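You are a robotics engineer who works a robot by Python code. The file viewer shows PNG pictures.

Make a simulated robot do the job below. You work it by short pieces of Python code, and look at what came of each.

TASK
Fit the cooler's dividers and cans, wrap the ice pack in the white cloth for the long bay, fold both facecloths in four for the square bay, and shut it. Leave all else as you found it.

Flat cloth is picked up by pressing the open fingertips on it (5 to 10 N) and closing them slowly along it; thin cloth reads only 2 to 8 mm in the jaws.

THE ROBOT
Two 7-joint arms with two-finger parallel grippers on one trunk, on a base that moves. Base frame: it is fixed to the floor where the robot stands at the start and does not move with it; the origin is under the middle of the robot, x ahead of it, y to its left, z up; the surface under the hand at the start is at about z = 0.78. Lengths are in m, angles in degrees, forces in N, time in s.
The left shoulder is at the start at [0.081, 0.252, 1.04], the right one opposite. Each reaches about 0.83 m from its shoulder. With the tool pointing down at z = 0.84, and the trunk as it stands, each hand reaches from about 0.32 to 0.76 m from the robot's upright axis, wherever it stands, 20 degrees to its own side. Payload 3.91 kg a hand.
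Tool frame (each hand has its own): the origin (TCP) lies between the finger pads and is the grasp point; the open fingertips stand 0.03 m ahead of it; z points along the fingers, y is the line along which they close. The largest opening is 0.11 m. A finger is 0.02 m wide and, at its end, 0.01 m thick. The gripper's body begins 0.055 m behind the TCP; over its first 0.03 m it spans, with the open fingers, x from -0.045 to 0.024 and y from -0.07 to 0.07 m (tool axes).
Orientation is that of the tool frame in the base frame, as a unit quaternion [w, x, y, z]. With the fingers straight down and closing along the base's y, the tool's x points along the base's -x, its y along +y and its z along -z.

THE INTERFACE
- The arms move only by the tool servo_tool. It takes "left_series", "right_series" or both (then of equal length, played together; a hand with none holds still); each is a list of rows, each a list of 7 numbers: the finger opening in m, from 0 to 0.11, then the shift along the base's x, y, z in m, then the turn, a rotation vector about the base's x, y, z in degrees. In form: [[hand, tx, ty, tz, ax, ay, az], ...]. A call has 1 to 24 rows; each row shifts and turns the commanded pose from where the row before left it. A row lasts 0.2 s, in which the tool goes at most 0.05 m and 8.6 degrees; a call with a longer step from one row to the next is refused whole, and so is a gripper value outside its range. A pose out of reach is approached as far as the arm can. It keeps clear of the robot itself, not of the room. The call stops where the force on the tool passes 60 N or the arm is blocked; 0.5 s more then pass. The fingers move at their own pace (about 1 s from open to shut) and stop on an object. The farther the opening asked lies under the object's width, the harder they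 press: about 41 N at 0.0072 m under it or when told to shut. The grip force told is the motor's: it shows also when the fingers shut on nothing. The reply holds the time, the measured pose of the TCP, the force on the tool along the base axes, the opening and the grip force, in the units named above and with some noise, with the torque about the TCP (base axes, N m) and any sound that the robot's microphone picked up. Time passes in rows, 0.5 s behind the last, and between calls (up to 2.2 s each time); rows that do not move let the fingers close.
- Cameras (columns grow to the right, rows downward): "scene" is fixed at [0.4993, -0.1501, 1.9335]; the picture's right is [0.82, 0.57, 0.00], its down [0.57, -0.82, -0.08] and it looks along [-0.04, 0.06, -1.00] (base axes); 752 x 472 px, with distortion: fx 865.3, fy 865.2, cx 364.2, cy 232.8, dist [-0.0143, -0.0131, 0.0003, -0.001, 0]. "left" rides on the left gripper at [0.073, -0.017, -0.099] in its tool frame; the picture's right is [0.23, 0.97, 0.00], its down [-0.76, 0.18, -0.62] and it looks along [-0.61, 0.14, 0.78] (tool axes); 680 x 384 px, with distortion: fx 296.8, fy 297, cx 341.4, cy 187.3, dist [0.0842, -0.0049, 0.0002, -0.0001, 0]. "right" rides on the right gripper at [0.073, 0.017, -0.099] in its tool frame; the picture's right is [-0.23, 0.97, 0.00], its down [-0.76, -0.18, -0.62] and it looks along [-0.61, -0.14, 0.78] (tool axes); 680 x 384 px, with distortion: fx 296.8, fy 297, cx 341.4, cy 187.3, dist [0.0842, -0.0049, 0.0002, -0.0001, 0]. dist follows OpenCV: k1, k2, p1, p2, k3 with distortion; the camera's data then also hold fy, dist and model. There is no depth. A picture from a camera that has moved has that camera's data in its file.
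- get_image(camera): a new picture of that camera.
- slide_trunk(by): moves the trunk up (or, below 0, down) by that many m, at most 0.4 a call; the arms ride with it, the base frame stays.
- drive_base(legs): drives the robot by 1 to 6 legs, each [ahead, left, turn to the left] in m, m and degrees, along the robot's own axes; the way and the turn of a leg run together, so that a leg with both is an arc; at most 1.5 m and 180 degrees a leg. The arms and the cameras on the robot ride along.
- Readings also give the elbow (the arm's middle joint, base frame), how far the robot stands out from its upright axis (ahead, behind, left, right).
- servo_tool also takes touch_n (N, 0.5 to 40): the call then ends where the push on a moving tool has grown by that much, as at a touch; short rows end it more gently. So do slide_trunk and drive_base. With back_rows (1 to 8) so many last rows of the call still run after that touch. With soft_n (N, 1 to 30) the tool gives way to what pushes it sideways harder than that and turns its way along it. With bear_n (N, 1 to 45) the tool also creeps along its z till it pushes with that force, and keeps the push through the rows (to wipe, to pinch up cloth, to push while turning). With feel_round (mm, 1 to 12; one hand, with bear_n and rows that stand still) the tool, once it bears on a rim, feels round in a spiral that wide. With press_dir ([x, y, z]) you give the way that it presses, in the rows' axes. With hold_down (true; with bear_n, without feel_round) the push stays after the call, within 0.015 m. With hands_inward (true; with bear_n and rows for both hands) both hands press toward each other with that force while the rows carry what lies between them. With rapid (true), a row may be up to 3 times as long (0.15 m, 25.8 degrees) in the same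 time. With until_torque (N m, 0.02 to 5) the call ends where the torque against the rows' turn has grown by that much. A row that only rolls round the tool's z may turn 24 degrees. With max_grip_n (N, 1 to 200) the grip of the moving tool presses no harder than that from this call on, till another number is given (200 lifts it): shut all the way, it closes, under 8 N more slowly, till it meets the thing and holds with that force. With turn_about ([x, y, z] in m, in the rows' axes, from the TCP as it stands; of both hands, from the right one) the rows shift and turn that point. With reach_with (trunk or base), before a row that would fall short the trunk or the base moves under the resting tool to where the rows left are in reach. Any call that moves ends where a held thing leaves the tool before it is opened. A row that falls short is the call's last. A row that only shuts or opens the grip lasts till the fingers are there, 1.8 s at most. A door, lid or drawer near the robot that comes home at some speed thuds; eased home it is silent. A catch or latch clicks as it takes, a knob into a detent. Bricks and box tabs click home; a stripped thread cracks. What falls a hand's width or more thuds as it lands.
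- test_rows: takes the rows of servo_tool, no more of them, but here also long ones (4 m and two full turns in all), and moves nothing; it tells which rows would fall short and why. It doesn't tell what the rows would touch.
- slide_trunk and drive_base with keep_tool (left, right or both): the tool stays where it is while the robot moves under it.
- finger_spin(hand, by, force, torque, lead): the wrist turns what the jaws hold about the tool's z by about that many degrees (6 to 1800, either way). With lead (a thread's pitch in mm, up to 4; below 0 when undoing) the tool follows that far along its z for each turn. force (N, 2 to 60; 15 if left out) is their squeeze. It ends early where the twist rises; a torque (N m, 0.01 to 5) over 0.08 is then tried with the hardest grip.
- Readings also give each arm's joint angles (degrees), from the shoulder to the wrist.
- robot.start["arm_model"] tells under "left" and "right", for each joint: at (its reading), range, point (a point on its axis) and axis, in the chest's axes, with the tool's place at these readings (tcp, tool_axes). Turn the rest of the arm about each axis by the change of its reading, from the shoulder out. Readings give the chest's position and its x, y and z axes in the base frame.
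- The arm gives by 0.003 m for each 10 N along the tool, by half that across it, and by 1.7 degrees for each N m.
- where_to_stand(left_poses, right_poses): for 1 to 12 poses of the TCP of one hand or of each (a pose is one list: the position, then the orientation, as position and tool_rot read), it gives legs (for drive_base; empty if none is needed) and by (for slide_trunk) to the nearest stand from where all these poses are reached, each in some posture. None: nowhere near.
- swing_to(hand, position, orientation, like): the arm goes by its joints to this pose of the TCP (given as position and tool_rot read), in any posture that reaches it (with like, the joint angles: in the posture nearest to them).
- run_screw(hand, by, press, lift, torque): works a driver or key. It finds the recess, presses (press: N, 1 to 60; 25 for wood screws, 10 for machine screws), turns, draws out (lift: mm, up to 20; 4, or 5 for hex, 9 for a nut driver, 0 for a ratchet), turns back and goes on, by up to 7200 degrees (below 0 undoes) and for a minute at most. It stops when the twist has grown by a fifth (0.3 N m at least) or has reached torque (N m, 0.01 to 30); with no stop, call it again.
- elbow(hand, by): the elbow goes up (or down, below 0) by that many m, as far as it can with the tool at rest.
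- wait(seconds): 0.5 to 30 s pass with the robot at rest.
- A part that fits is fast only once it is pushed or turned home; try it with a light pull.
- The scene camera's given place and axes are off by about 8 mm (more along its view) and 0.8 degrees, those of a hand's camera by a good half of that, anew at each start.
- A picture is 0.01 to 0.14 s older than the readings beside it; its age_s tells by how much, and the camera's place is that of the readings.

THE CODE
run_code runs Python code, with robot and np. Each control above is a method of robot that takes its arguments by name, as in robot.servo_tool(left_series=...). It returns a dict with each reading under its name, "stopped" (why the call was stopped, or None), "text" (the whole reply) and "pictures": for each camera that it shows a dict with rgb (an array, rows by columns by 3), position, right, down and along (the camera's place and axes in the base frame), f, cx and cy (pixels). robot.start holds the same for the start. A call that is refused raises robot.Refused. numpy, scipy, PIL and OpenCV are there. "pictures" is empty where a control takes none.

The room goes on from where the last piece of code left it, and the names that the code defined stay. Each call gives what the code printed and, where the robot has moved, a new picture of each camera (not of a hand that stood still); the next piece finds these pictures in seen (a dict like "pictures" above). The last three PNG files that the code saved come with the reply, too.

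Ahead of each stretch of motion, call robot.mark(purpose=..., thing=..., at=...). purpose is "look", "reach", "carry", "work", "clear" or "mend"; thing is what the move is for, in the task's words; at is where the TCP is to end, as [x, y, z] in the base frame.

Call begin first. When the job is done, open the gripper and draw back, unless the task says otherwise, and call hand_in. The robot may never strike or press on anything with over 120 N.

Request:
begin()

```text
The code runs in /workdir/runs/start0.
time_s: 0.0
left_position: [0.4886, 0.0866, 0.9375]
left_tool_rot: [0.003, -0.001, 1.0, -0.001]
left_ft_force: [0.0, 0.0, 0.0]
left_wrist_torque: [0.0, 0.0, 0.0]
left_grip_width: 0.1101
left_finger_force: 0.1
left_joint angles: [131.2, 26.9, -84.4, 102.6, 98.4, -97.1, 76.6]
left_elbow: [0.388, 0.3761, 1.084]
right_position: [0.4285, -0.3116, 0.9752]
right_tool_rot: [0.0, -0.004, 1.0, 0.001]
right_ft_force: [0.0, 0.0, 0.0]
right_wrist_torque: [0.0, 0.0, 0.0]
right_grip_width: 0.1101
right_finger_force: 0.1
right_joint angles: [149.6, 65.4, -97.4, 119.5, 107.6, -98.8, 54.3]
right_elbow: [0.2311, -0.5422, 1.1089]
trunk travel left (down, up): [-0.301, 0.213]
robot x, y, heading: [-0.001, 0.0001, 0.0]
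stands out: [0.54, 0.32, 0.44, 0.61]
chest position: [0.064, 0.0, 1.0505]
chest axes: [[0.8333, 0.0, -0.5529], [0.0, 1.0, 0.0], [0.5529, 0.0, 0.8333]]
at 0 s; pictures: scene, right, left
```

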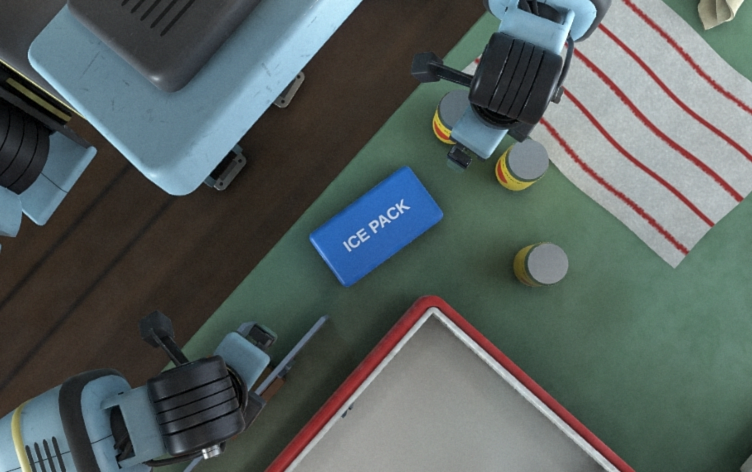

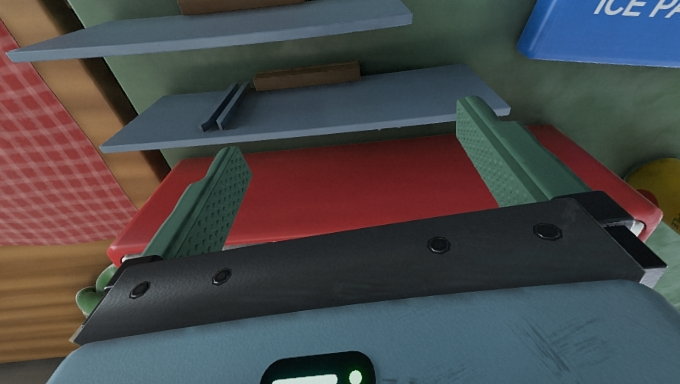

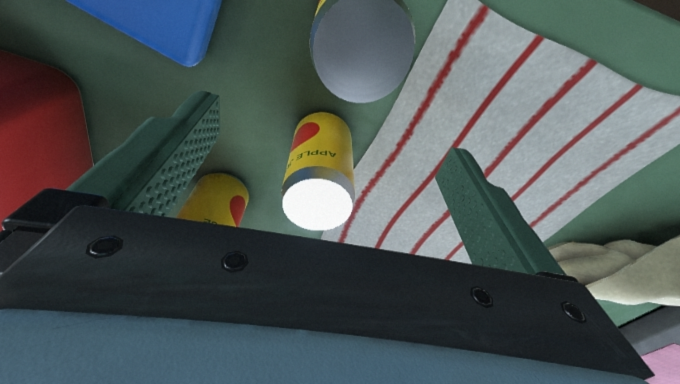

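```python
import cv2, numpy as np, os
from PIL import Image
print(robot.start.keys())
for k,v in robot.start.items():
    if k not in ('pictures','text'): print(k, v)
P=robot.start['pictures']
for k,p in P.items():
    print(k,{a:b for a,b in p.items() if a!='rgb'})
    Image.fromarray(p['rgb']).resize((p['rgb'].shape[1]*2,p['rgb'].shape[0]*2),Image.LANCZOS).save(f'{k}0.png')
print(os.getcwd())
```

```text
dict_keys(['stopped', 'text', 'time_s', 'left_position', 'left_tool_rot', 'left_ft_force', 'left_wrist_torque', 'left_grip_width', 'left_finger_force', 'left_joint angles', 'left_elbow', 'right_position', 'right_tool_rot', 'right_ft_force', 'right_wrist_torque', 'right_grip_width', 'right_finger_force', 'right_joint angles', 'right_elbow', 'trunk travel left (down, up)', 'robot x, y, heading', 'stands out', 'chest position', 'chest axes', 'pictures', 'arm_model'])
stopped None
time_s 0.0
left_position [0.4886, 0.0866, 0.9375]
left_tool_rot [0.003, -0.001, 1.0, -0.001]
left_ft_force [0.0, 0.0, 0.0]
left_wrist_torque [0.0, 0.0, 0.0]
left_grip_width 0.1101
left_finger_force 0.1
left_joint angles [131.2, 26.9, -84.4, 102.6, 98.4, -97.1, 76.6]
left_elbow [0.388, 0.3761, 1.084]
right_position [0.4285, -0.3116, 0.9752]
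right_tool_rot [0.0, -0.004, 1.0, 0.001]
right_ft_force [0.0, 0.0, 0.0]
right_wrist_torque [0.0, 0.0, 0.0]
right_grip_width 0.1101
right_finger_force 0.1
right_joint angles [149.6, 65.4, -97.4, 119.5, 107.6, -98.8, 54.3]
right_elbow [0.2311, -0.5422, 1.1089]
trunk travel left (down, up) [-0.301, 0.213]
robot x, y, heading [-0.001, 0.0001, 0.0]
stands out [0.54, 0.32, 0.44, 0.61]
chest position [0.064, 0.0, 1.0505]
chest axes [[0.8333, 0.0, -0.5529], [0.0, 1.0, 0.0], [0.5529, 0.0, 0.8333]]
arm_model {'left': {'at': [131.23, 26.91, -84.39, 102.56, 98.41, -97.11, 76.58], 'range': [[-66.0, 170.0], [-23.0, 147.0], [-147.0, 147.0], [2.0, 144.0], [-164.0, 164.0], [-115.0, 115.0], [-172.0, 172.0]], 'point': [[0.02, 0.182, 0.0], [0.02, 0.252, 0.0], [0.087, 0.2972, 0.0587], [0.2514, 0.376, 0.2067], [0.2848, 0.2886, 0.2493], [0.3103, 0.0871, 0.2981], [0.341, 0.087, 0.2525]], 'axis': [[0.0, -1.0, 0.0], [-0.6591, 0.0, 0.7521], [-0.6706, -0.4526, -0.5877], [0.6892, -0.0871, -0.7193], [-0.122, 0.9646, -0.2337], [-0.8073, -0.2334, -0.542], [-0.5578, 0.0022, 0.83]], 'slides': [False, False, False, False, False, False, False], 'tcp': [0.4163, 0.0867, 0.1404], 'tool_axes': [[-0.83, -0.0014, -0.5578], [0.0001, 1.0, -0.0026], [0.5578, -0.0022, -0.83]]}, 'right': {'at': [149.64, 65.42, -97.4, 119.54, 107.59, -98.76, 54.33], 'range': [[-66.0, 170.0], [-23.0, 147.0], [-147.0, 147.0], [2.0, 144.0], [-164.0, 164.0], [-115.0, 115.0], [-172.0, 172.0]], 'point': [[0.02, -0.182, 0.0], [0.02, -0.252, 0.0], [0.041, -0.3428, 0.0358], [0.107, -0.5423, 0.1408], [0.1591, -0.4805, 0.2044], [0.2405, -0.3119, 0.297], [0.2709, -0.3118, 0.2512]], 'axis': [[0.0, -1.0, 0.0], [0.8629, 0.0, -0.5054], [0.2102, -0.9094, 0.3589], [-0.7966, 0.0535, 0.6022], [0.3895, 0.8072, 0.4435], [0.6815, -0.5765, 0.4508], [0.553, 0.0022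, -0.8332]], 'slides': [False, False, False, False, False, False, False], 'tcp': [0.3456, -0.3115, 0.1387], 'tool_axes': [[-0.8331, -0.0081, -0.553], [-0.008, 1.0, -0.0026], [0.553, 0.0022, -0.8332]]}}
scene {'position': array([ 0.4993, -0.1501,  1.9335]), 'right': array([0.819 , 0.5739, 0.    ]), 'down': array([ 0.5721, -0.8165, -0.078 ]), 'along': array([-0.0448,  0.0639, -0.997 ]), 'f': 865.3, 'cx': 364.2, 'cy': 232.8, 'fy': 865.2, 'dist': array([-0.0143, -0.0131,  0.0003, -0.001 ,  0.    ]), 'model': 'radial', 'age_s': 0.045}
right {'position': array([ 0.3544, -0.2945,  1.0739]), 'right': array([0.219 , 0.9757, 0.0016]), 'down': array([ 0.7634, -0.1723,  0.6226]), 'along': array([ 0.6077, -0.1351, -0.7827]), 'f': 296.8, 'cx': 341.4, 'cy': 187.3, 'fy': 297.0, 'dist': array([ 0.0842, -0.0049,  0.0002, -0.0001,  0.    ]), 'model': 'radial', 'age_s': 0.036}
left {'position': array([0.4144, 0.0697, 1.0366]), 'right': array([-0.229 ,  0.9734, -0.0037]), 'down': array([0.7582, 0.1807, 0.6266]), 'along': array([ 0.6106,  0.1406, -0.7794]), 'f': 296.8, 'cx': 341.4, 'cy': 187.3, 'fy': 297.0, 'dist': array([ 0.0842, -0.0049,  0.0002, -0.0001,  0.    ]), 'model': 'radial', 'age_s': 0.04}
/workdir/runs/start0
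at 0 s; pictures: scene0.png, right0.png, left0.png
```

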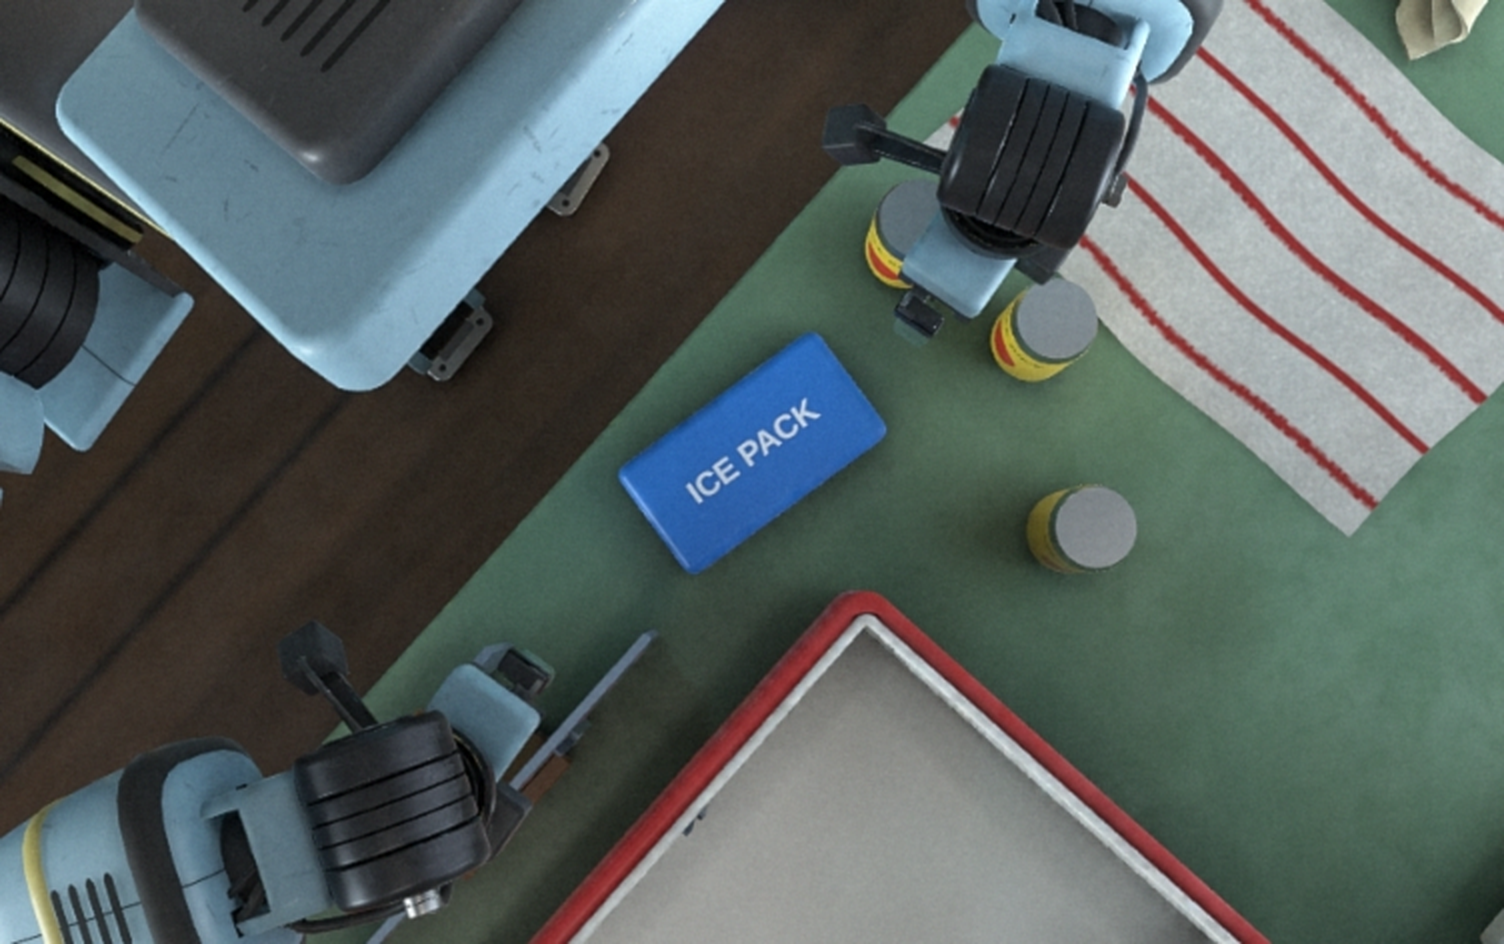

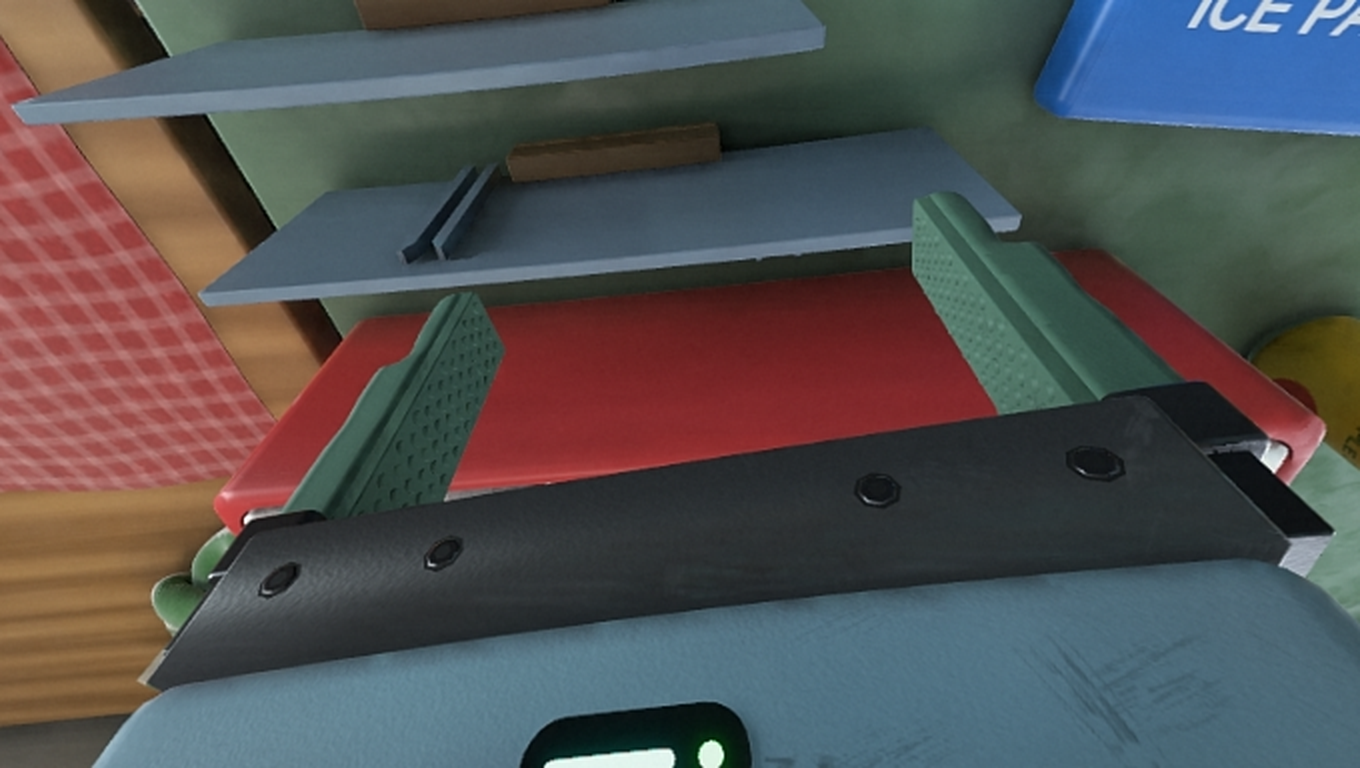

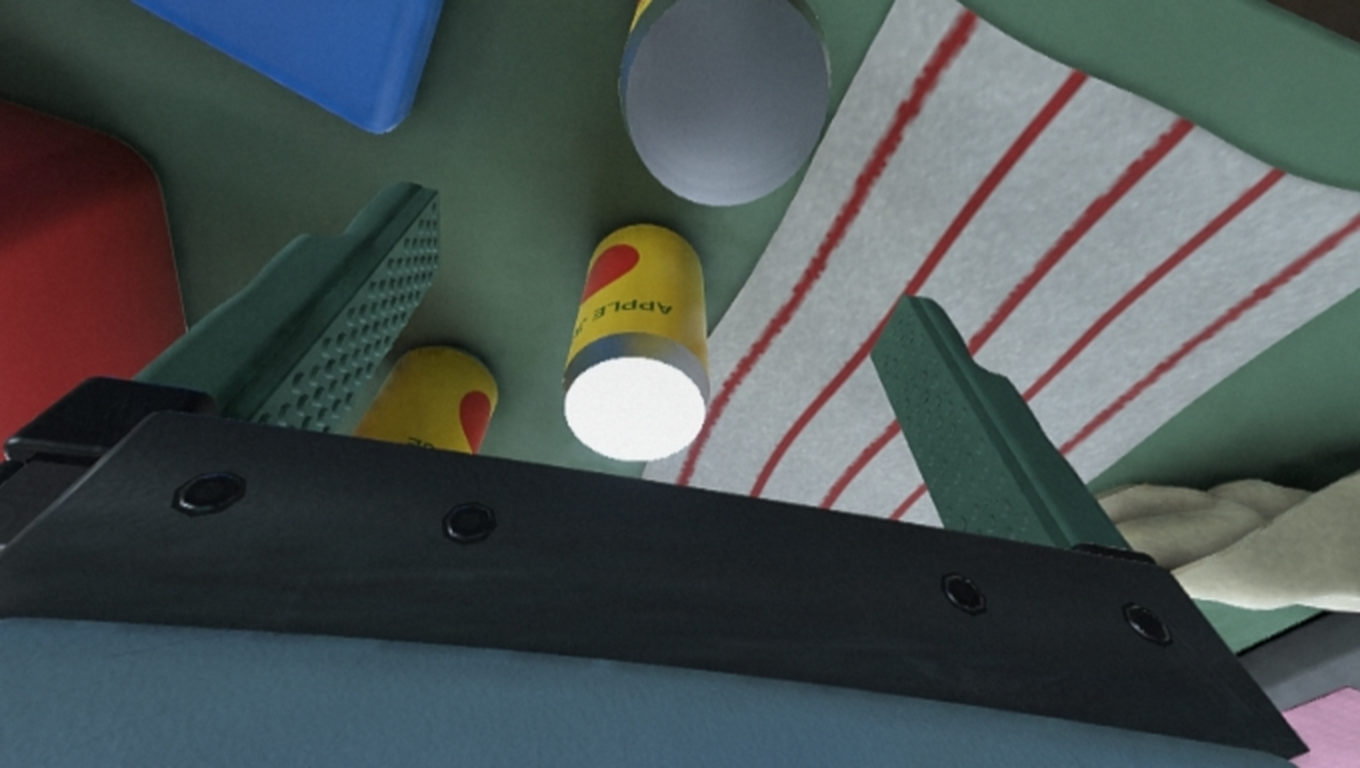

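```python
from scipy.spatial.transform import Rotation as Rot
from PIL import ImageDraw
def Kd(p):
    return np.array([[p['f'],0,p['cx']],[0,p.get('fy',p['f']),p['cy']],[0,0,1.]]), np.array(p.get('dist',np.zeros(5)),float)
def camR(p):
    R=np.array([p['right'],p['down'],p['along']],float)
    u,s,vt=np.linalg.svd(R); return u@vt
def proj(p,X):
    X=np.atleast_2d(np.array(X,float)); K,d=Kd(p)
    Y=(X-p['position'])@camR(p).T
    x=Y[:,0]/Y[:,2]; y=Y[:,1]/Y[:,2]; r2=x*x+y*y
    f=1+d[0]*r2+d[1]*r2**2+d[4]*r2**3
    xd=x*f+2*d[2]*x*y+d[3]*(r2+2*x*x); yd=y*f+d[2]*(r2+2*y*y)+2*d[3]*x*y
    uv=np.stack([K[0,0]*xd+K[0,2],K[1,1]*yd+K[1,2]],1)
    uv[(Y[:,2]<=0.005)|(r2>4)]=-9999
    return uv
def ray(p,uv):
    K,d=Kd(p)
    n=cv2.undistortPointsIter(np.array(uv,float).reshape(-1,1,2),K,d,None,None,(3,50,1e-9)).reshape(-1,2)
    v=np.c_[n,np.ones(len(n))]@camR(p)
    return v/np.linalg.norm(v,axis=1,keepdims=True)
def bp(p,uv,z):
    v=ray(p,uv); t=(z-p['position'][2])/v[:,2]
    X=p['position']+v*t[:,None]
    return X[0] if np.ndim(uv)==1 else X
def tri(*obs):
    A=np.zeros((3,3)); b=np.zeros(3); L=[]
    for p,uv in obs:
        v=ray(p,uv)[0]; M=np.eye(3)-np.outer(v,v); A+=M; b+=M@p['position']; L.append((M,p['position']))
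    X=np.linalg.solve(A,b)
    return X,[round(float(np.linalg.norm(M@(X-o))),4) for M,o in L]
def ortho(p,z,xr,yr,res=0.001,name=None,grid=0.05):
    xs=np.arange(xr[1],xr[0],-res); ys=np.arange(yr[1],yr[0],-res)
    XX,YY=np.meshgrid(xs,ys,indexing='ij')
    uv=proj(p,np.c_[XX.ravel(),YY.ravel(),np.full(XX.size,z)]).astype(np.float32)
    im=cv2.remap(p['rgb'],uv[:,0].reshape(XX.shape),uv[:,1].reshape(XX.shape),cv2.INTER_CUBIC)
    if name:
        I=Image.fromarray(im); D=ImageDraw.Draw(I,'RGBA')
        if grid:
          for x in np.arange(np.ceil(xr[0]/grid)*grid,xr[1],grid):
            r=(xr[1]-x)/res; D.line([(0,r),(I.width,r)],fill=(255,255,0,70)); D.text((2,r),f'{x:.2f}',fill=(255,255,0,255))
          for y in np.arange(np.ceil(yr[0]/grid)*grid,yr[1],grid):
            c=(yr[1]-y)/res; D.line([(c,0),(c,I.height)],fill=(255,255,0,70)); D.text((c+2,2),f'{y:.2f}',fill=(255,255,0,255))
        I.save(name)
    return im
def crop(p,box,s,name,pts=None,gain=1.0):
    im=p['rgb']
    if gain!=1.0: im=(255*(im/255.)**(1/gain)).astype(np.uint8)
    I=Image.fromarray(im).crop(box); I=I.resize((int(I.width*s),int(I.height*s)),Image.BICUBIC)
    D=ImageDraw.Draw(I,'RGBA')
    st=10 if s>=6 else (20 if s>=3 else 50)
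    for u in range(int(np.ceil(box[0]/st)*st),box[2],st):
        c=(u-box[0]+.5)*s; D.line([(c,0),(c,8)],fill=(255,255,0,255)); D.text((c+2,8),str(u),fill=(255,255,0,255))
    for v in range(int(np.ceil(box[1]/st)*st),box[3],st):
        r=(v-box[1]+.5)*s; D.line([(0,r),(8,r)],fill=(255,255,0,255)); D.text((10,r-4),str(v),fill=(255,255,0,255))
    if pts is not None:
        for u,v in np.atleast_2d(pts):
            c=(u-box[0]+.5)*s; r=(v-box[1]+.5)*s
            D.ellipse([c-3,r-3,c+3,r+3],outline=(255,0,255,255))
    I.save(name)
S0=P['scene'];R0=P['right'];L0=P['left']
ortho(S0,0.78,(0.0,1.0),(-0.7,0.55),0.001,'o_s.png')
ortho(L0,0.78,(0.2,1.0),(-0.3,0.9),0.001,'o_l.png')
ortho(R0,0.78,(0.2,1.0),(-1.0,0.1),0.001,'o_r.png')
```

```text
at 0 s; pictures: o_s.png, o_l.png, o_r.png
```

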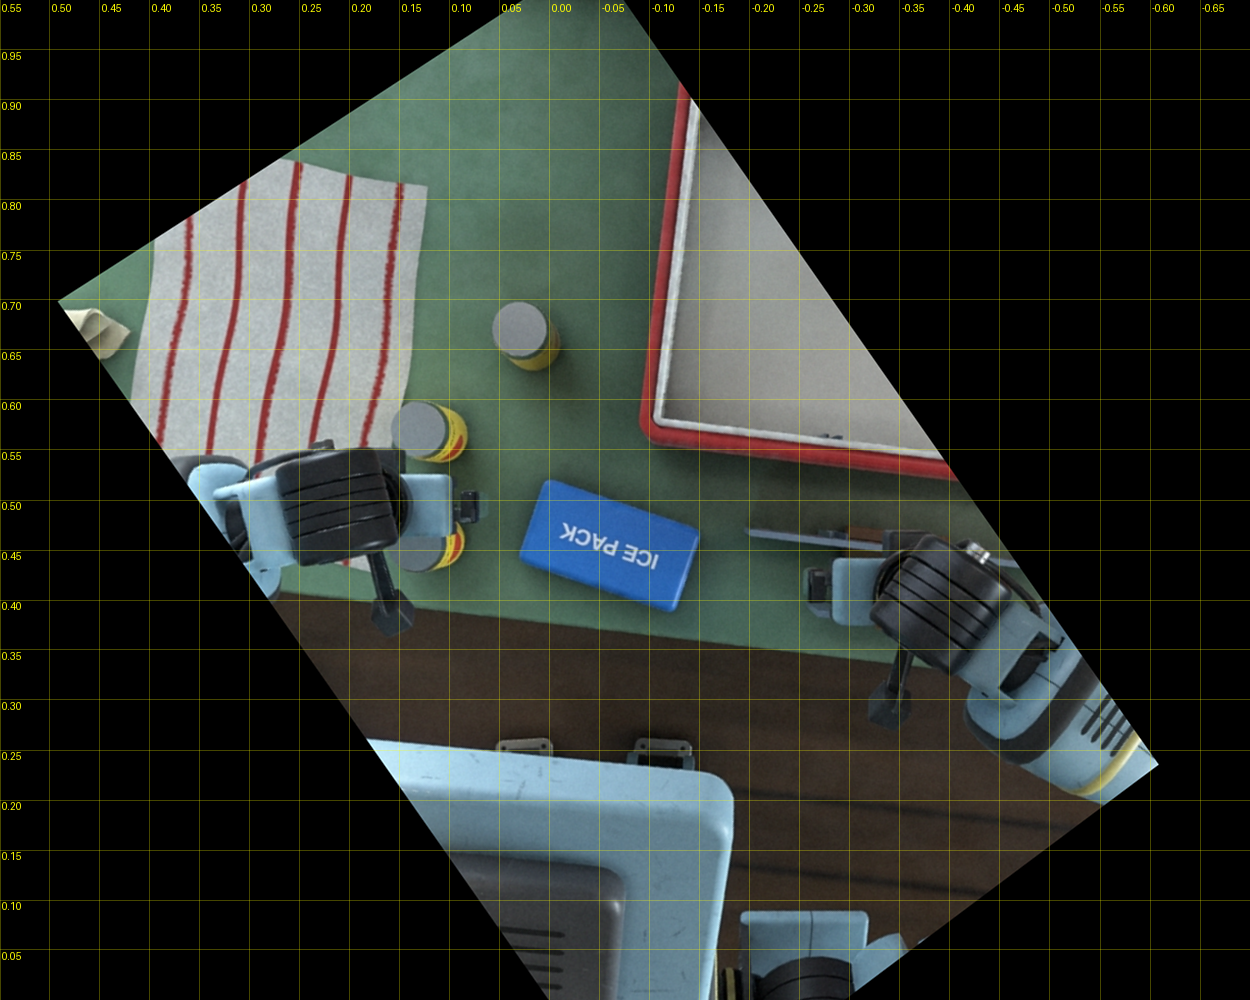

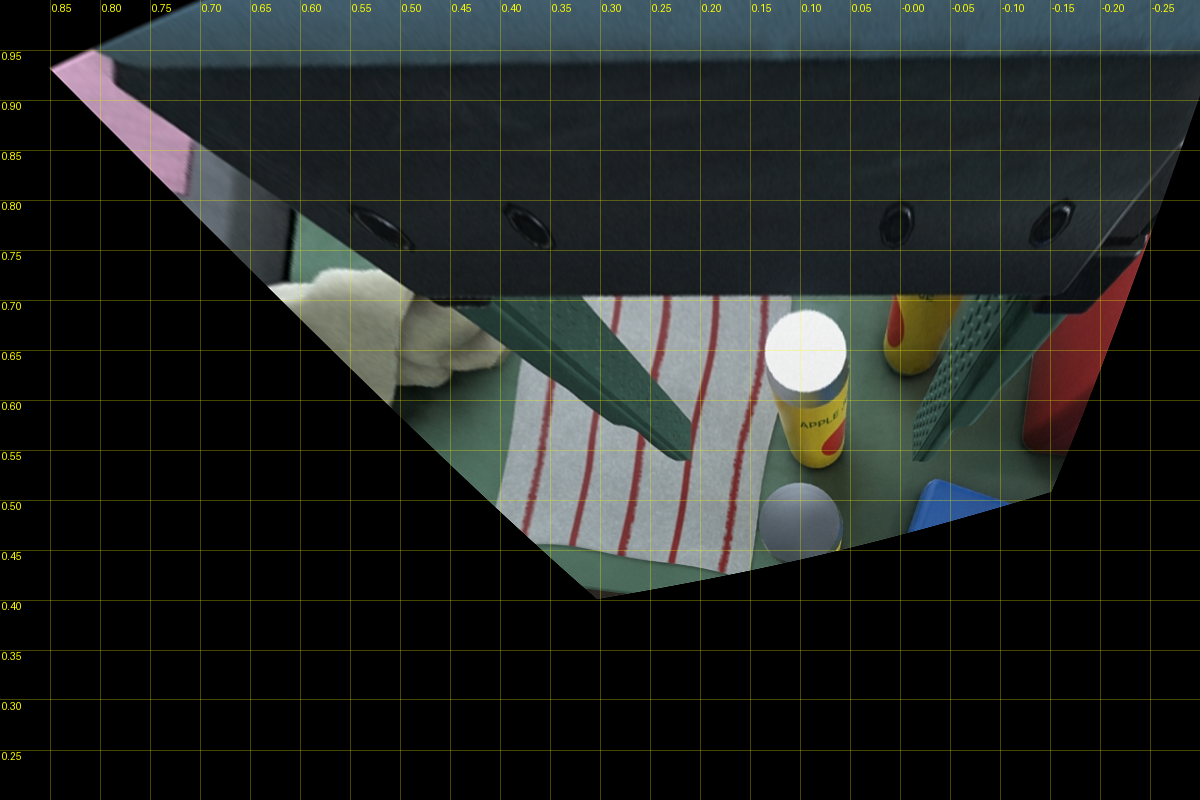

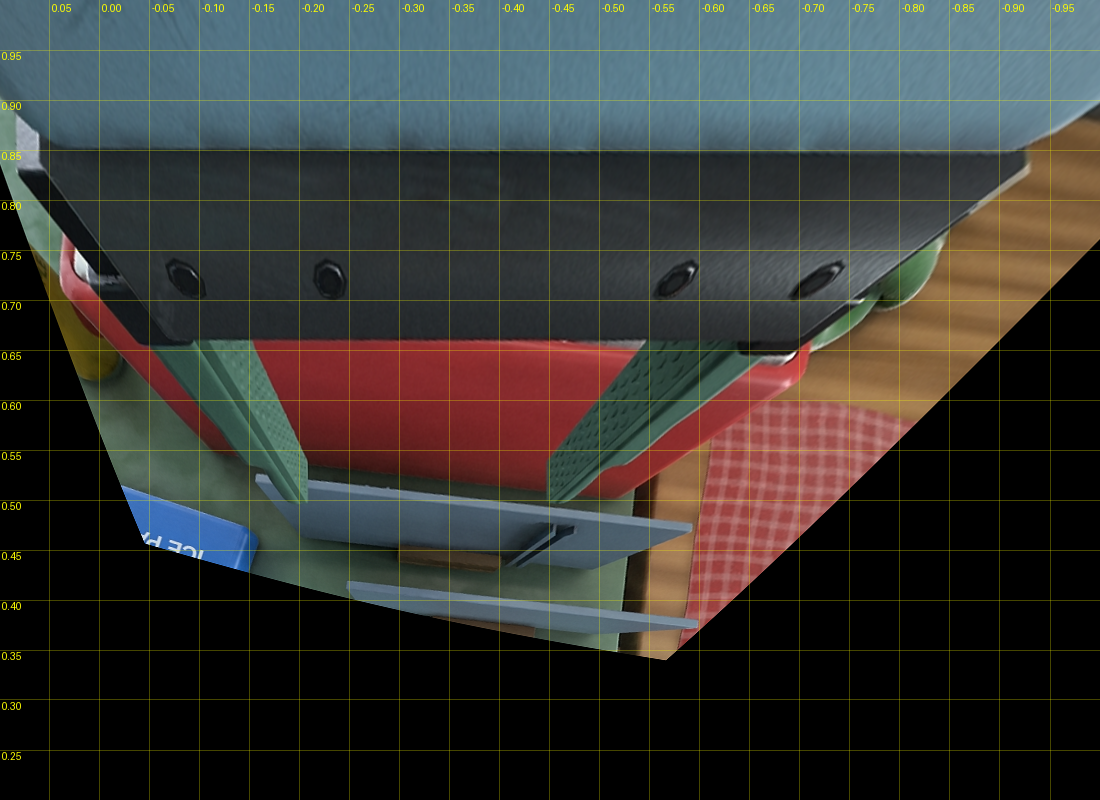

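```python
from scipy.spatial.transform import Slerp
ST=dict(robot.start)
LOG=[]
def upd(r,quiet=False):
    for k,v in r.items():
        if k not in('pictures',): ST[k]=v
    LOG.append({k:v for k,v in r.items() if k!='pictures'})
    return r
def q2R(q): return Rot.from_quat([q[1],q[2],q[3],q[0]])
def R2q(R):
    x,y,z,w=R.as_quat(); return [float(w),float(x),float(y),float(z)]
def pos(h): return np.array(ST[h+'_position'],float)
def rot(h): return q2R(ST[h+'_tool_rot'])
DOWN=Rot.from_matrix(np.array([[-1,0,0],[0,1,0],[0,0,-1.]]))
def ori(yaw=0,pitch=0,roll=0):
    # pitch>0: fingers lean ahead (own yawed x); roll>0: fingers lean to own left
    return Rot.from_euler('z',yaw,degrees=True)*Rot.from_euler('y',-pitch,degrees=True)*Rot.from_euler('x',roll,degrees=True)*DOWN
def ypr(R):
    a=(R*DOWN.inv()).as_euler('ZYX',degrees=True); return np.round([a[0],-a[1],a[2]],1)
GR={'left':0.11,'right':0.11}
def mkrows(h,wps,v=0.04,w=7.5,p0=None,R0_=None,g0=None):
    # wps: list of (pos or None, rot or None, grip or None[, nrows])
    p=pos(h) if p0 is None else np.array(p0,float); R=rot(h) if R0_ is None else R0_; g=GR[h] if g0 is None else g0
    rows=[]
    for wp in wps:
        p1=p if wp[0] is None else np.array(wp[0],float); R1=R if wp[1] is None else wp[1]; g1=g if wp[2] is None else wp[2]
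        rv=(R1*R.inv()).as_rotvec(degrees=True)
        n=max(1,int(np.ceil(max(np.linalg.norm(p1-p)/v,np.linalg.norm(rv)/w)-1e-6)))
        if len(wp)>3: n=max(n,wp[3])
        for i in range(n):
            rows.append([float(g1)]+[float(a) for a in (p1-p)/n]+[float(a) for a in rv/n])
        p,R,g=p1,R1,g1
    return rows
def show(r,hs=('left','right')):
    print('t',r.get('time_s'),'stopped:',r.get('stopped'))
    for h in hs:
        print(' ',h,pos(h),'ypr',ypr(rot(h)),'F',ST[h+'_ft_force'],'T',ST[h+'_wrist_torque'],'w',ST[h+'_grip_width'],'gf',ST[h+'_finger_force'],'\n    q',ST[h+'_joint angles'],'elb',ST[h+'_elbow'])
    known=set(robot.start.keys())
    for k,v in r.items():
        if k not in known: print('  ',k,v)
def pad(rows,n):
    return rows+[[rows[-1][0],0,0,0,0,0,0]]*(n-len(rows))
def servo(L=None,R=None,quiet=False,**kw):
    n=max(len(L or []),len(R or []))
    if L: L=pad(L,n)
    if R: R=pad(R,n)
    r=None
    for i in range(0,n,24):
        a={}
        if L: a['left_series']=L[i:i+24]
        if R: a['right_series']=R[i:i+24]
        r=upd(robot.servo_tool(**a,**kw))
        if L: GR['left']=L[min(n,i+24)-1][0]
        if R: GR['right']=R[min(n,i+24)-1][0]
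        if r['stopped']: break
    if not quiet: show(r,[h for h,x in(('left',L),('right',R)) if x])
    return r
def go(h,wps,v=0.04,w=7.5,**kw):
    rows=mkrows(h,wps,v,w)
    return servo(**{h[0].upper():rows},**kw)
def test(L=None,R=None):
    a={}
    n=max(len(L or []),len(R or []))
    if L:a['left_series']=pad(L,n)
    if R:a['right_series']=pad(R,n)
    r=robot.test_rows(**a); print(r['text']); return r
PIC={}
def snap(cam,name):
    r=robot.get_image(camera=cam); PIC[name]=r['pictures'][cam]; return PIC[name]
def big(p,name,s=2,gain=1.0):
    crop(p,(0,0,p['rgb'].shape[1],p['rgb'].shape[0]),s,name,gain=gain)
Lr=mkrows('left',[((0.46,0.36,1.22),ori(15,15),0.11,10)])
Rr=mkrows('right',[((0.44,-0.33,1.22),ori(0,15),0.11,10)])
test(Lr,Rr)
```

```text
left hand would fall short: row 10 (row 10: joint 1, 6 at its end (1 is at the shoulder); short by 0.036 m and 2.0 degrees; another posture of the arm reaches the last pose; with reach_with the robot looks for a place from which the rows are in reach)
right hand would fall short: row 10 (row 10: joint 1, 6 at its end (1 is at the shoulder); short by 0.024 m and 1.0 degrees; another posture of the arm reaches the last pose; with reach_with the robot looks for a place from which the rows are in reach)
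at 0 s; pictures: scene
```

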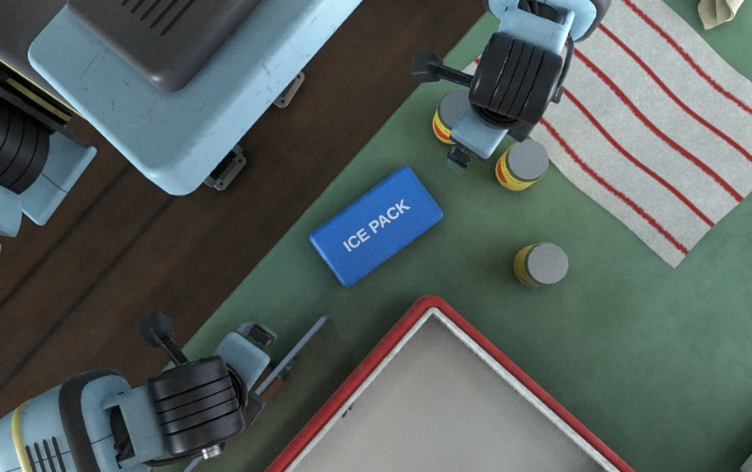

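```python
Lr=mkrows('left',[((0.47,0.36,1.19),ori(15,25),0.11,10)])
Rr=mkrows('right',[((0.46,-0.33,1.20),ori(0,25),0.11,10)])
r=test(Lr,Rr)
print({k:v for k,v in r.items() if k!='pictures'})
```

```text
every row is in reach
{'stopped': None, 'text': 'every row is in reach', 'every row is in reach': ''}
at 0 s; pictures: scene
```

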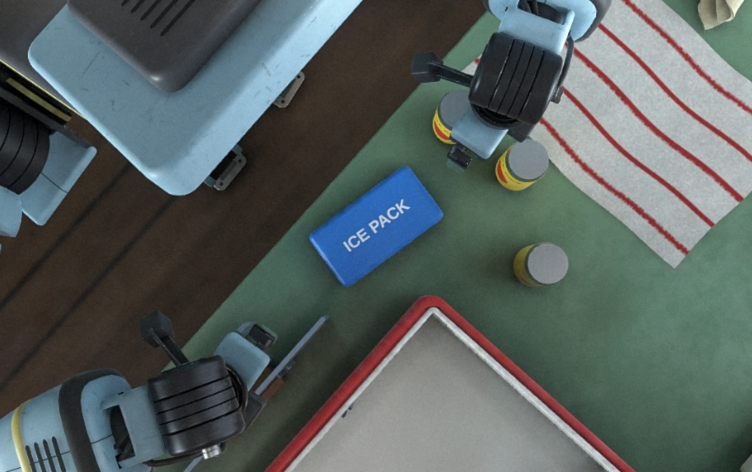

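```python
robot.mark(purpose='look',thing='cooler and facecloths',at=[0.46,-0.33,1.20])
r=servo(Lr,Rr)
S1=snap('scene','S1');L1=snap('left','L1');R1=snap('right','R1')
big(L1,'a.png');big(R1,'b.png');big(S1,'c.png')
```

```text
t 2.5 stopped: None
  left [0.469  0.3602 1.1893] ypr [15.1 24.8 -0.3] F [0.1, -0.1, 0.1] T [0.01, 0.03, -0.01] w 0.1101 gf 0.1 
    q [161.1, 58.3, -78.6, 100.1, 96.8, -115.2, 56.6] elb [0.2361, 0.5199, 1.165]
  right [ 0.4599 -0.3296  1.1999] ypr [-0.4 24.8  0.3] F [0.2, -0.4, -0.1] T [0.04, 0.02, 0.02] w 0.1101 gf 0.1 
    q [164.5, 57.4, -80.4, 100.7, 103.6, -110.7, 46.9] elb [0.2321, -0.5161, 1.176]
   left joints allow a turn about the tool's z of [220.0, -110.0]
   right joints allow a turn about the tool's z of [120.0, -220.0]
at 2 s; pictures: scene, right, left, a.png, b.png, c.png
```

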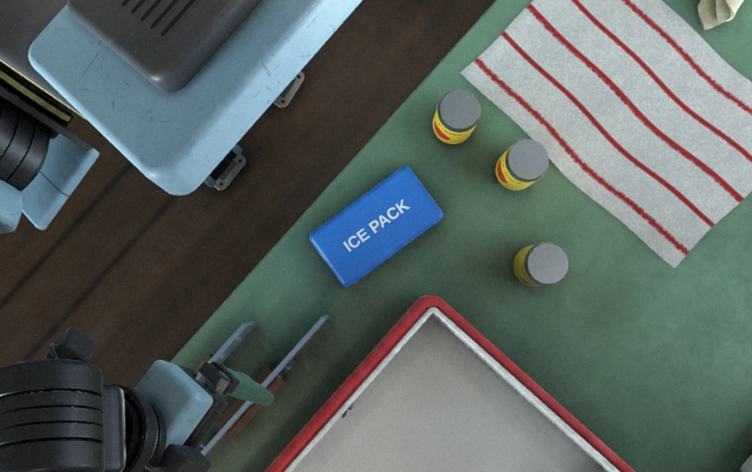

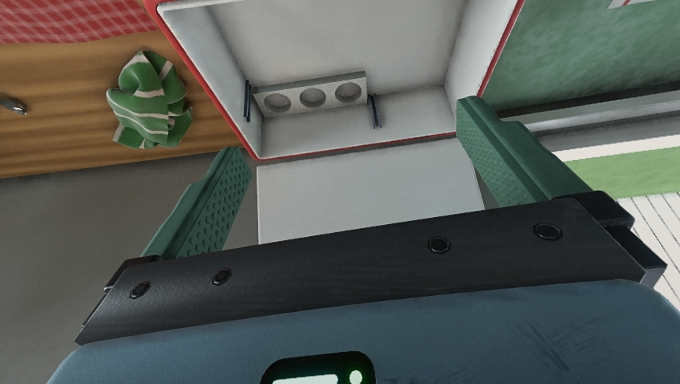

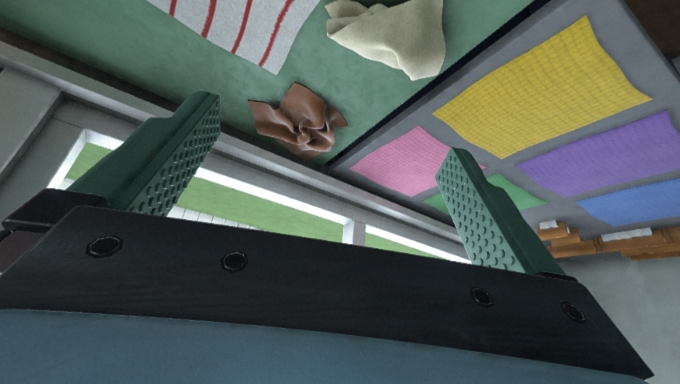

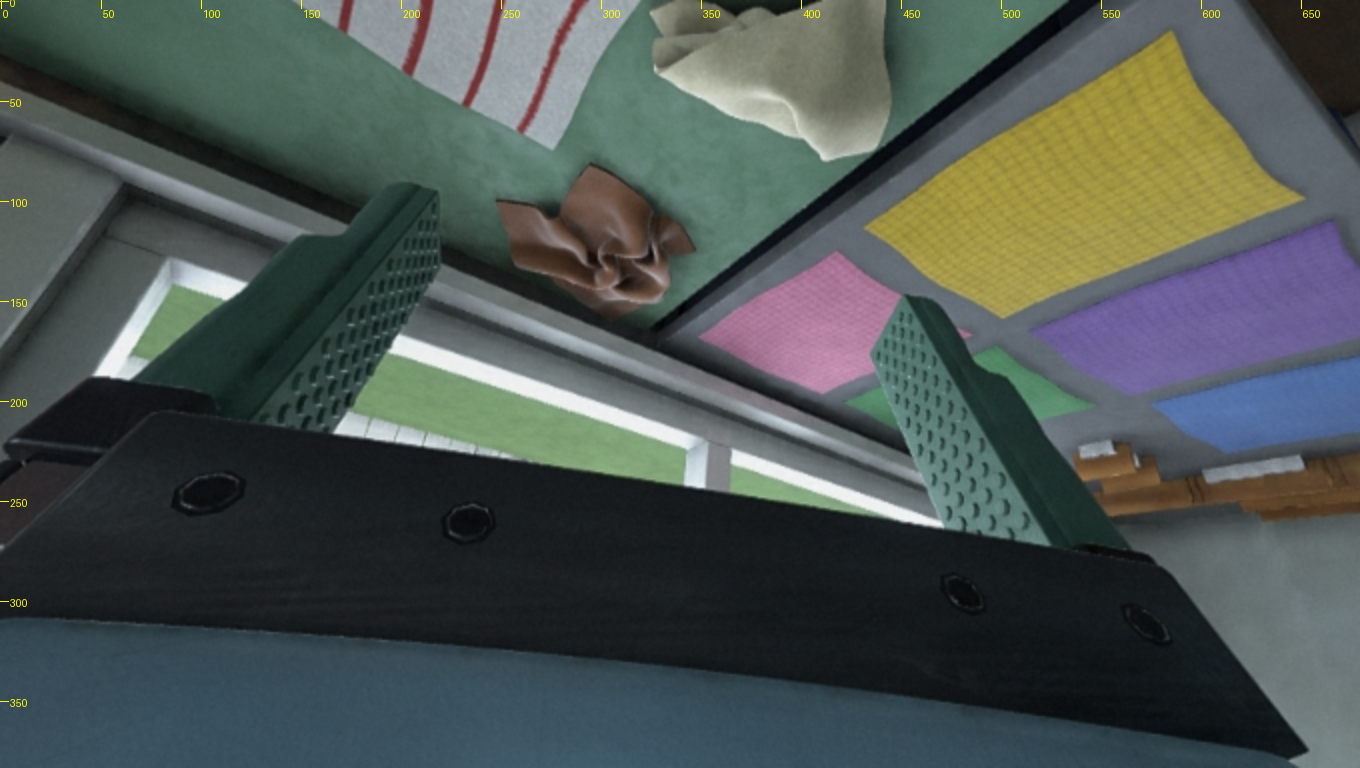

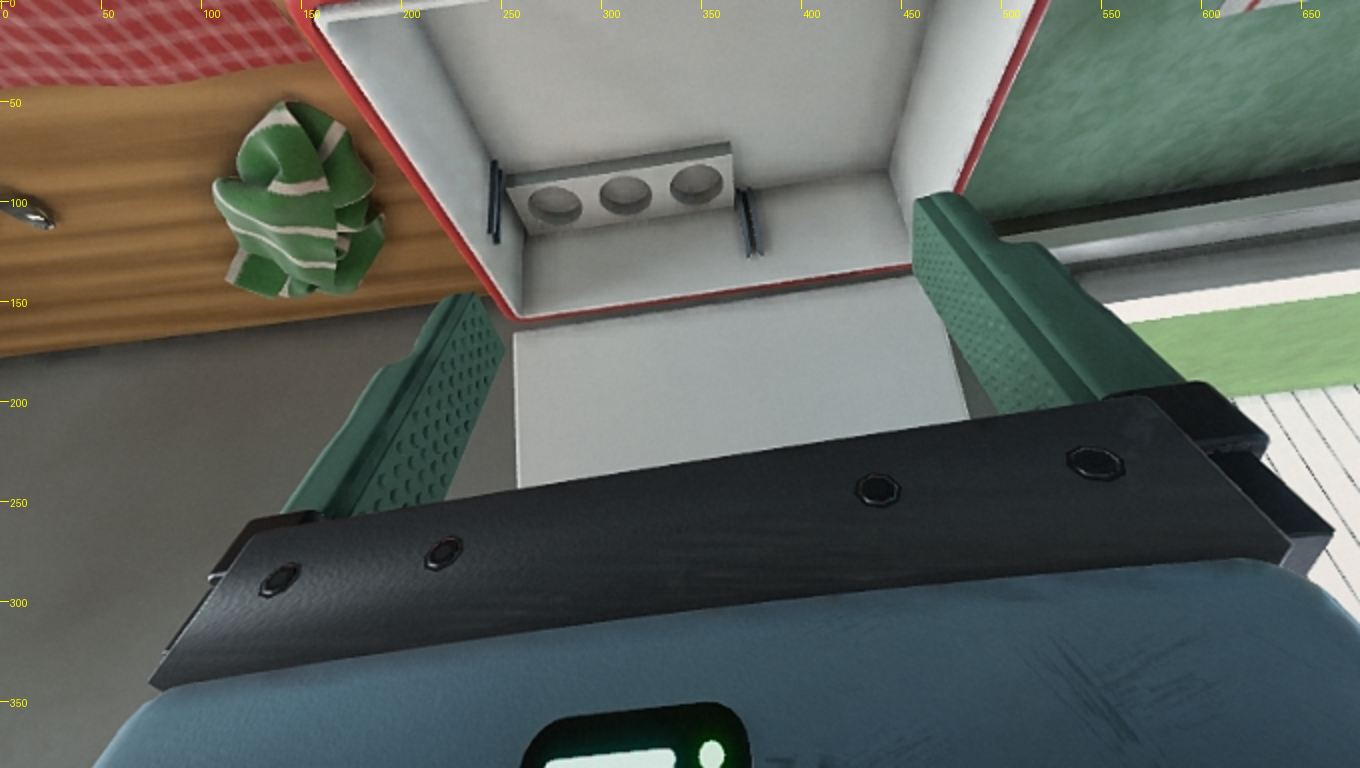

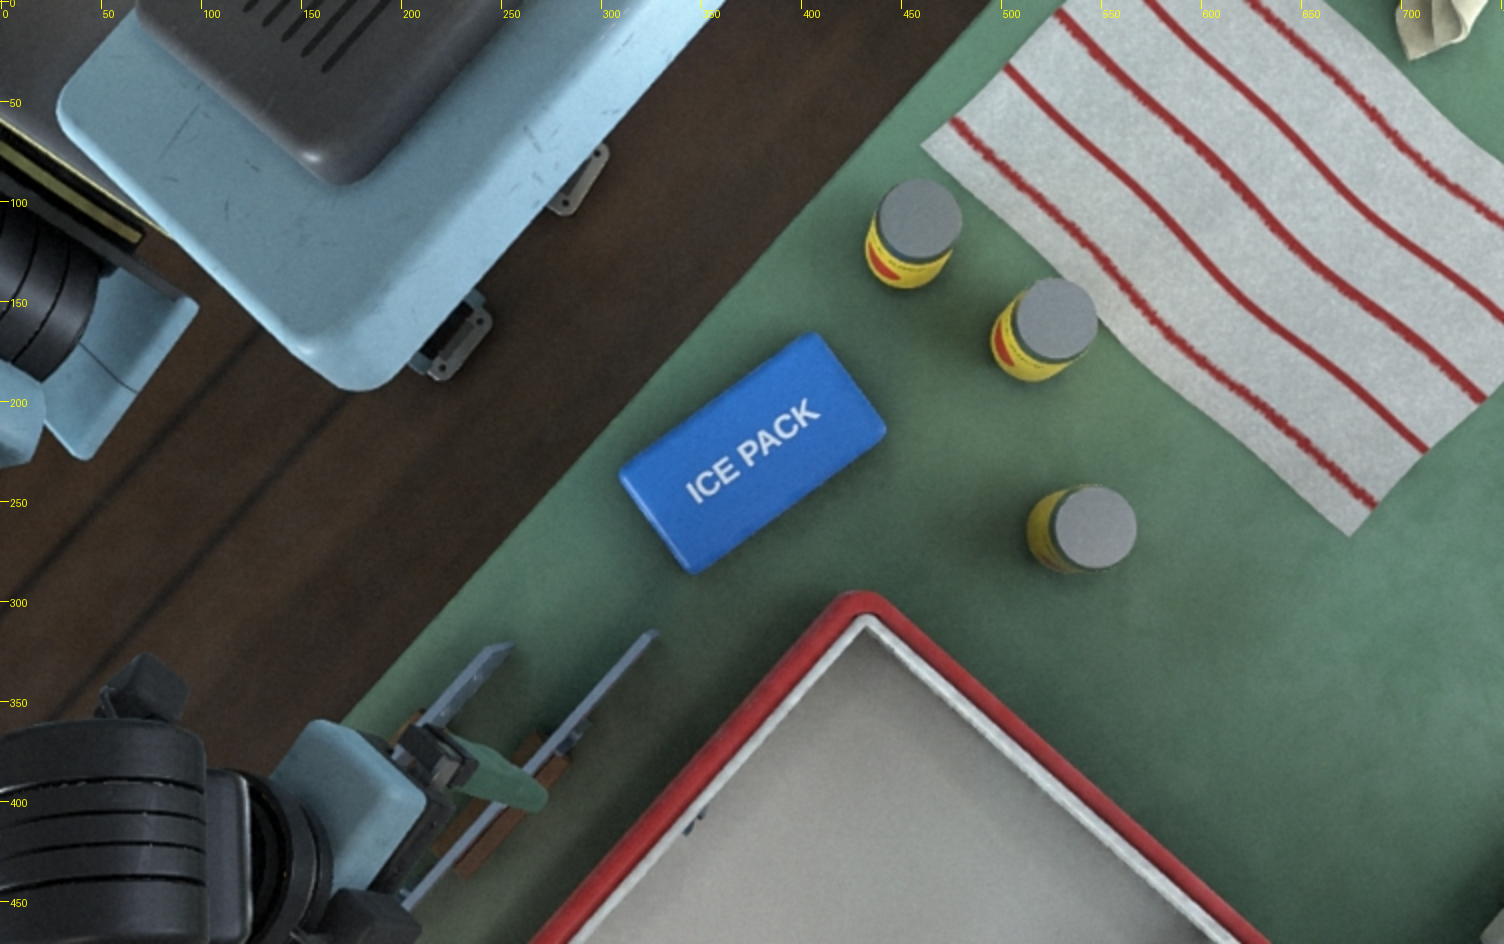

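```python
ortho(L1,0.78,(0.3,1.3),(0.0,1.6),0.00125,'o_l.png',grid=0.1)
ortho(R1,0.78,(0.4,1.3),(-1.1,0.3),0.00125,'o_r.png',grid=0.1)
crop(R1,(140,0,540,200),4,'c.png')
```

```text
at 2 s; pictures: o_l.png, o_r.png, c.png
```

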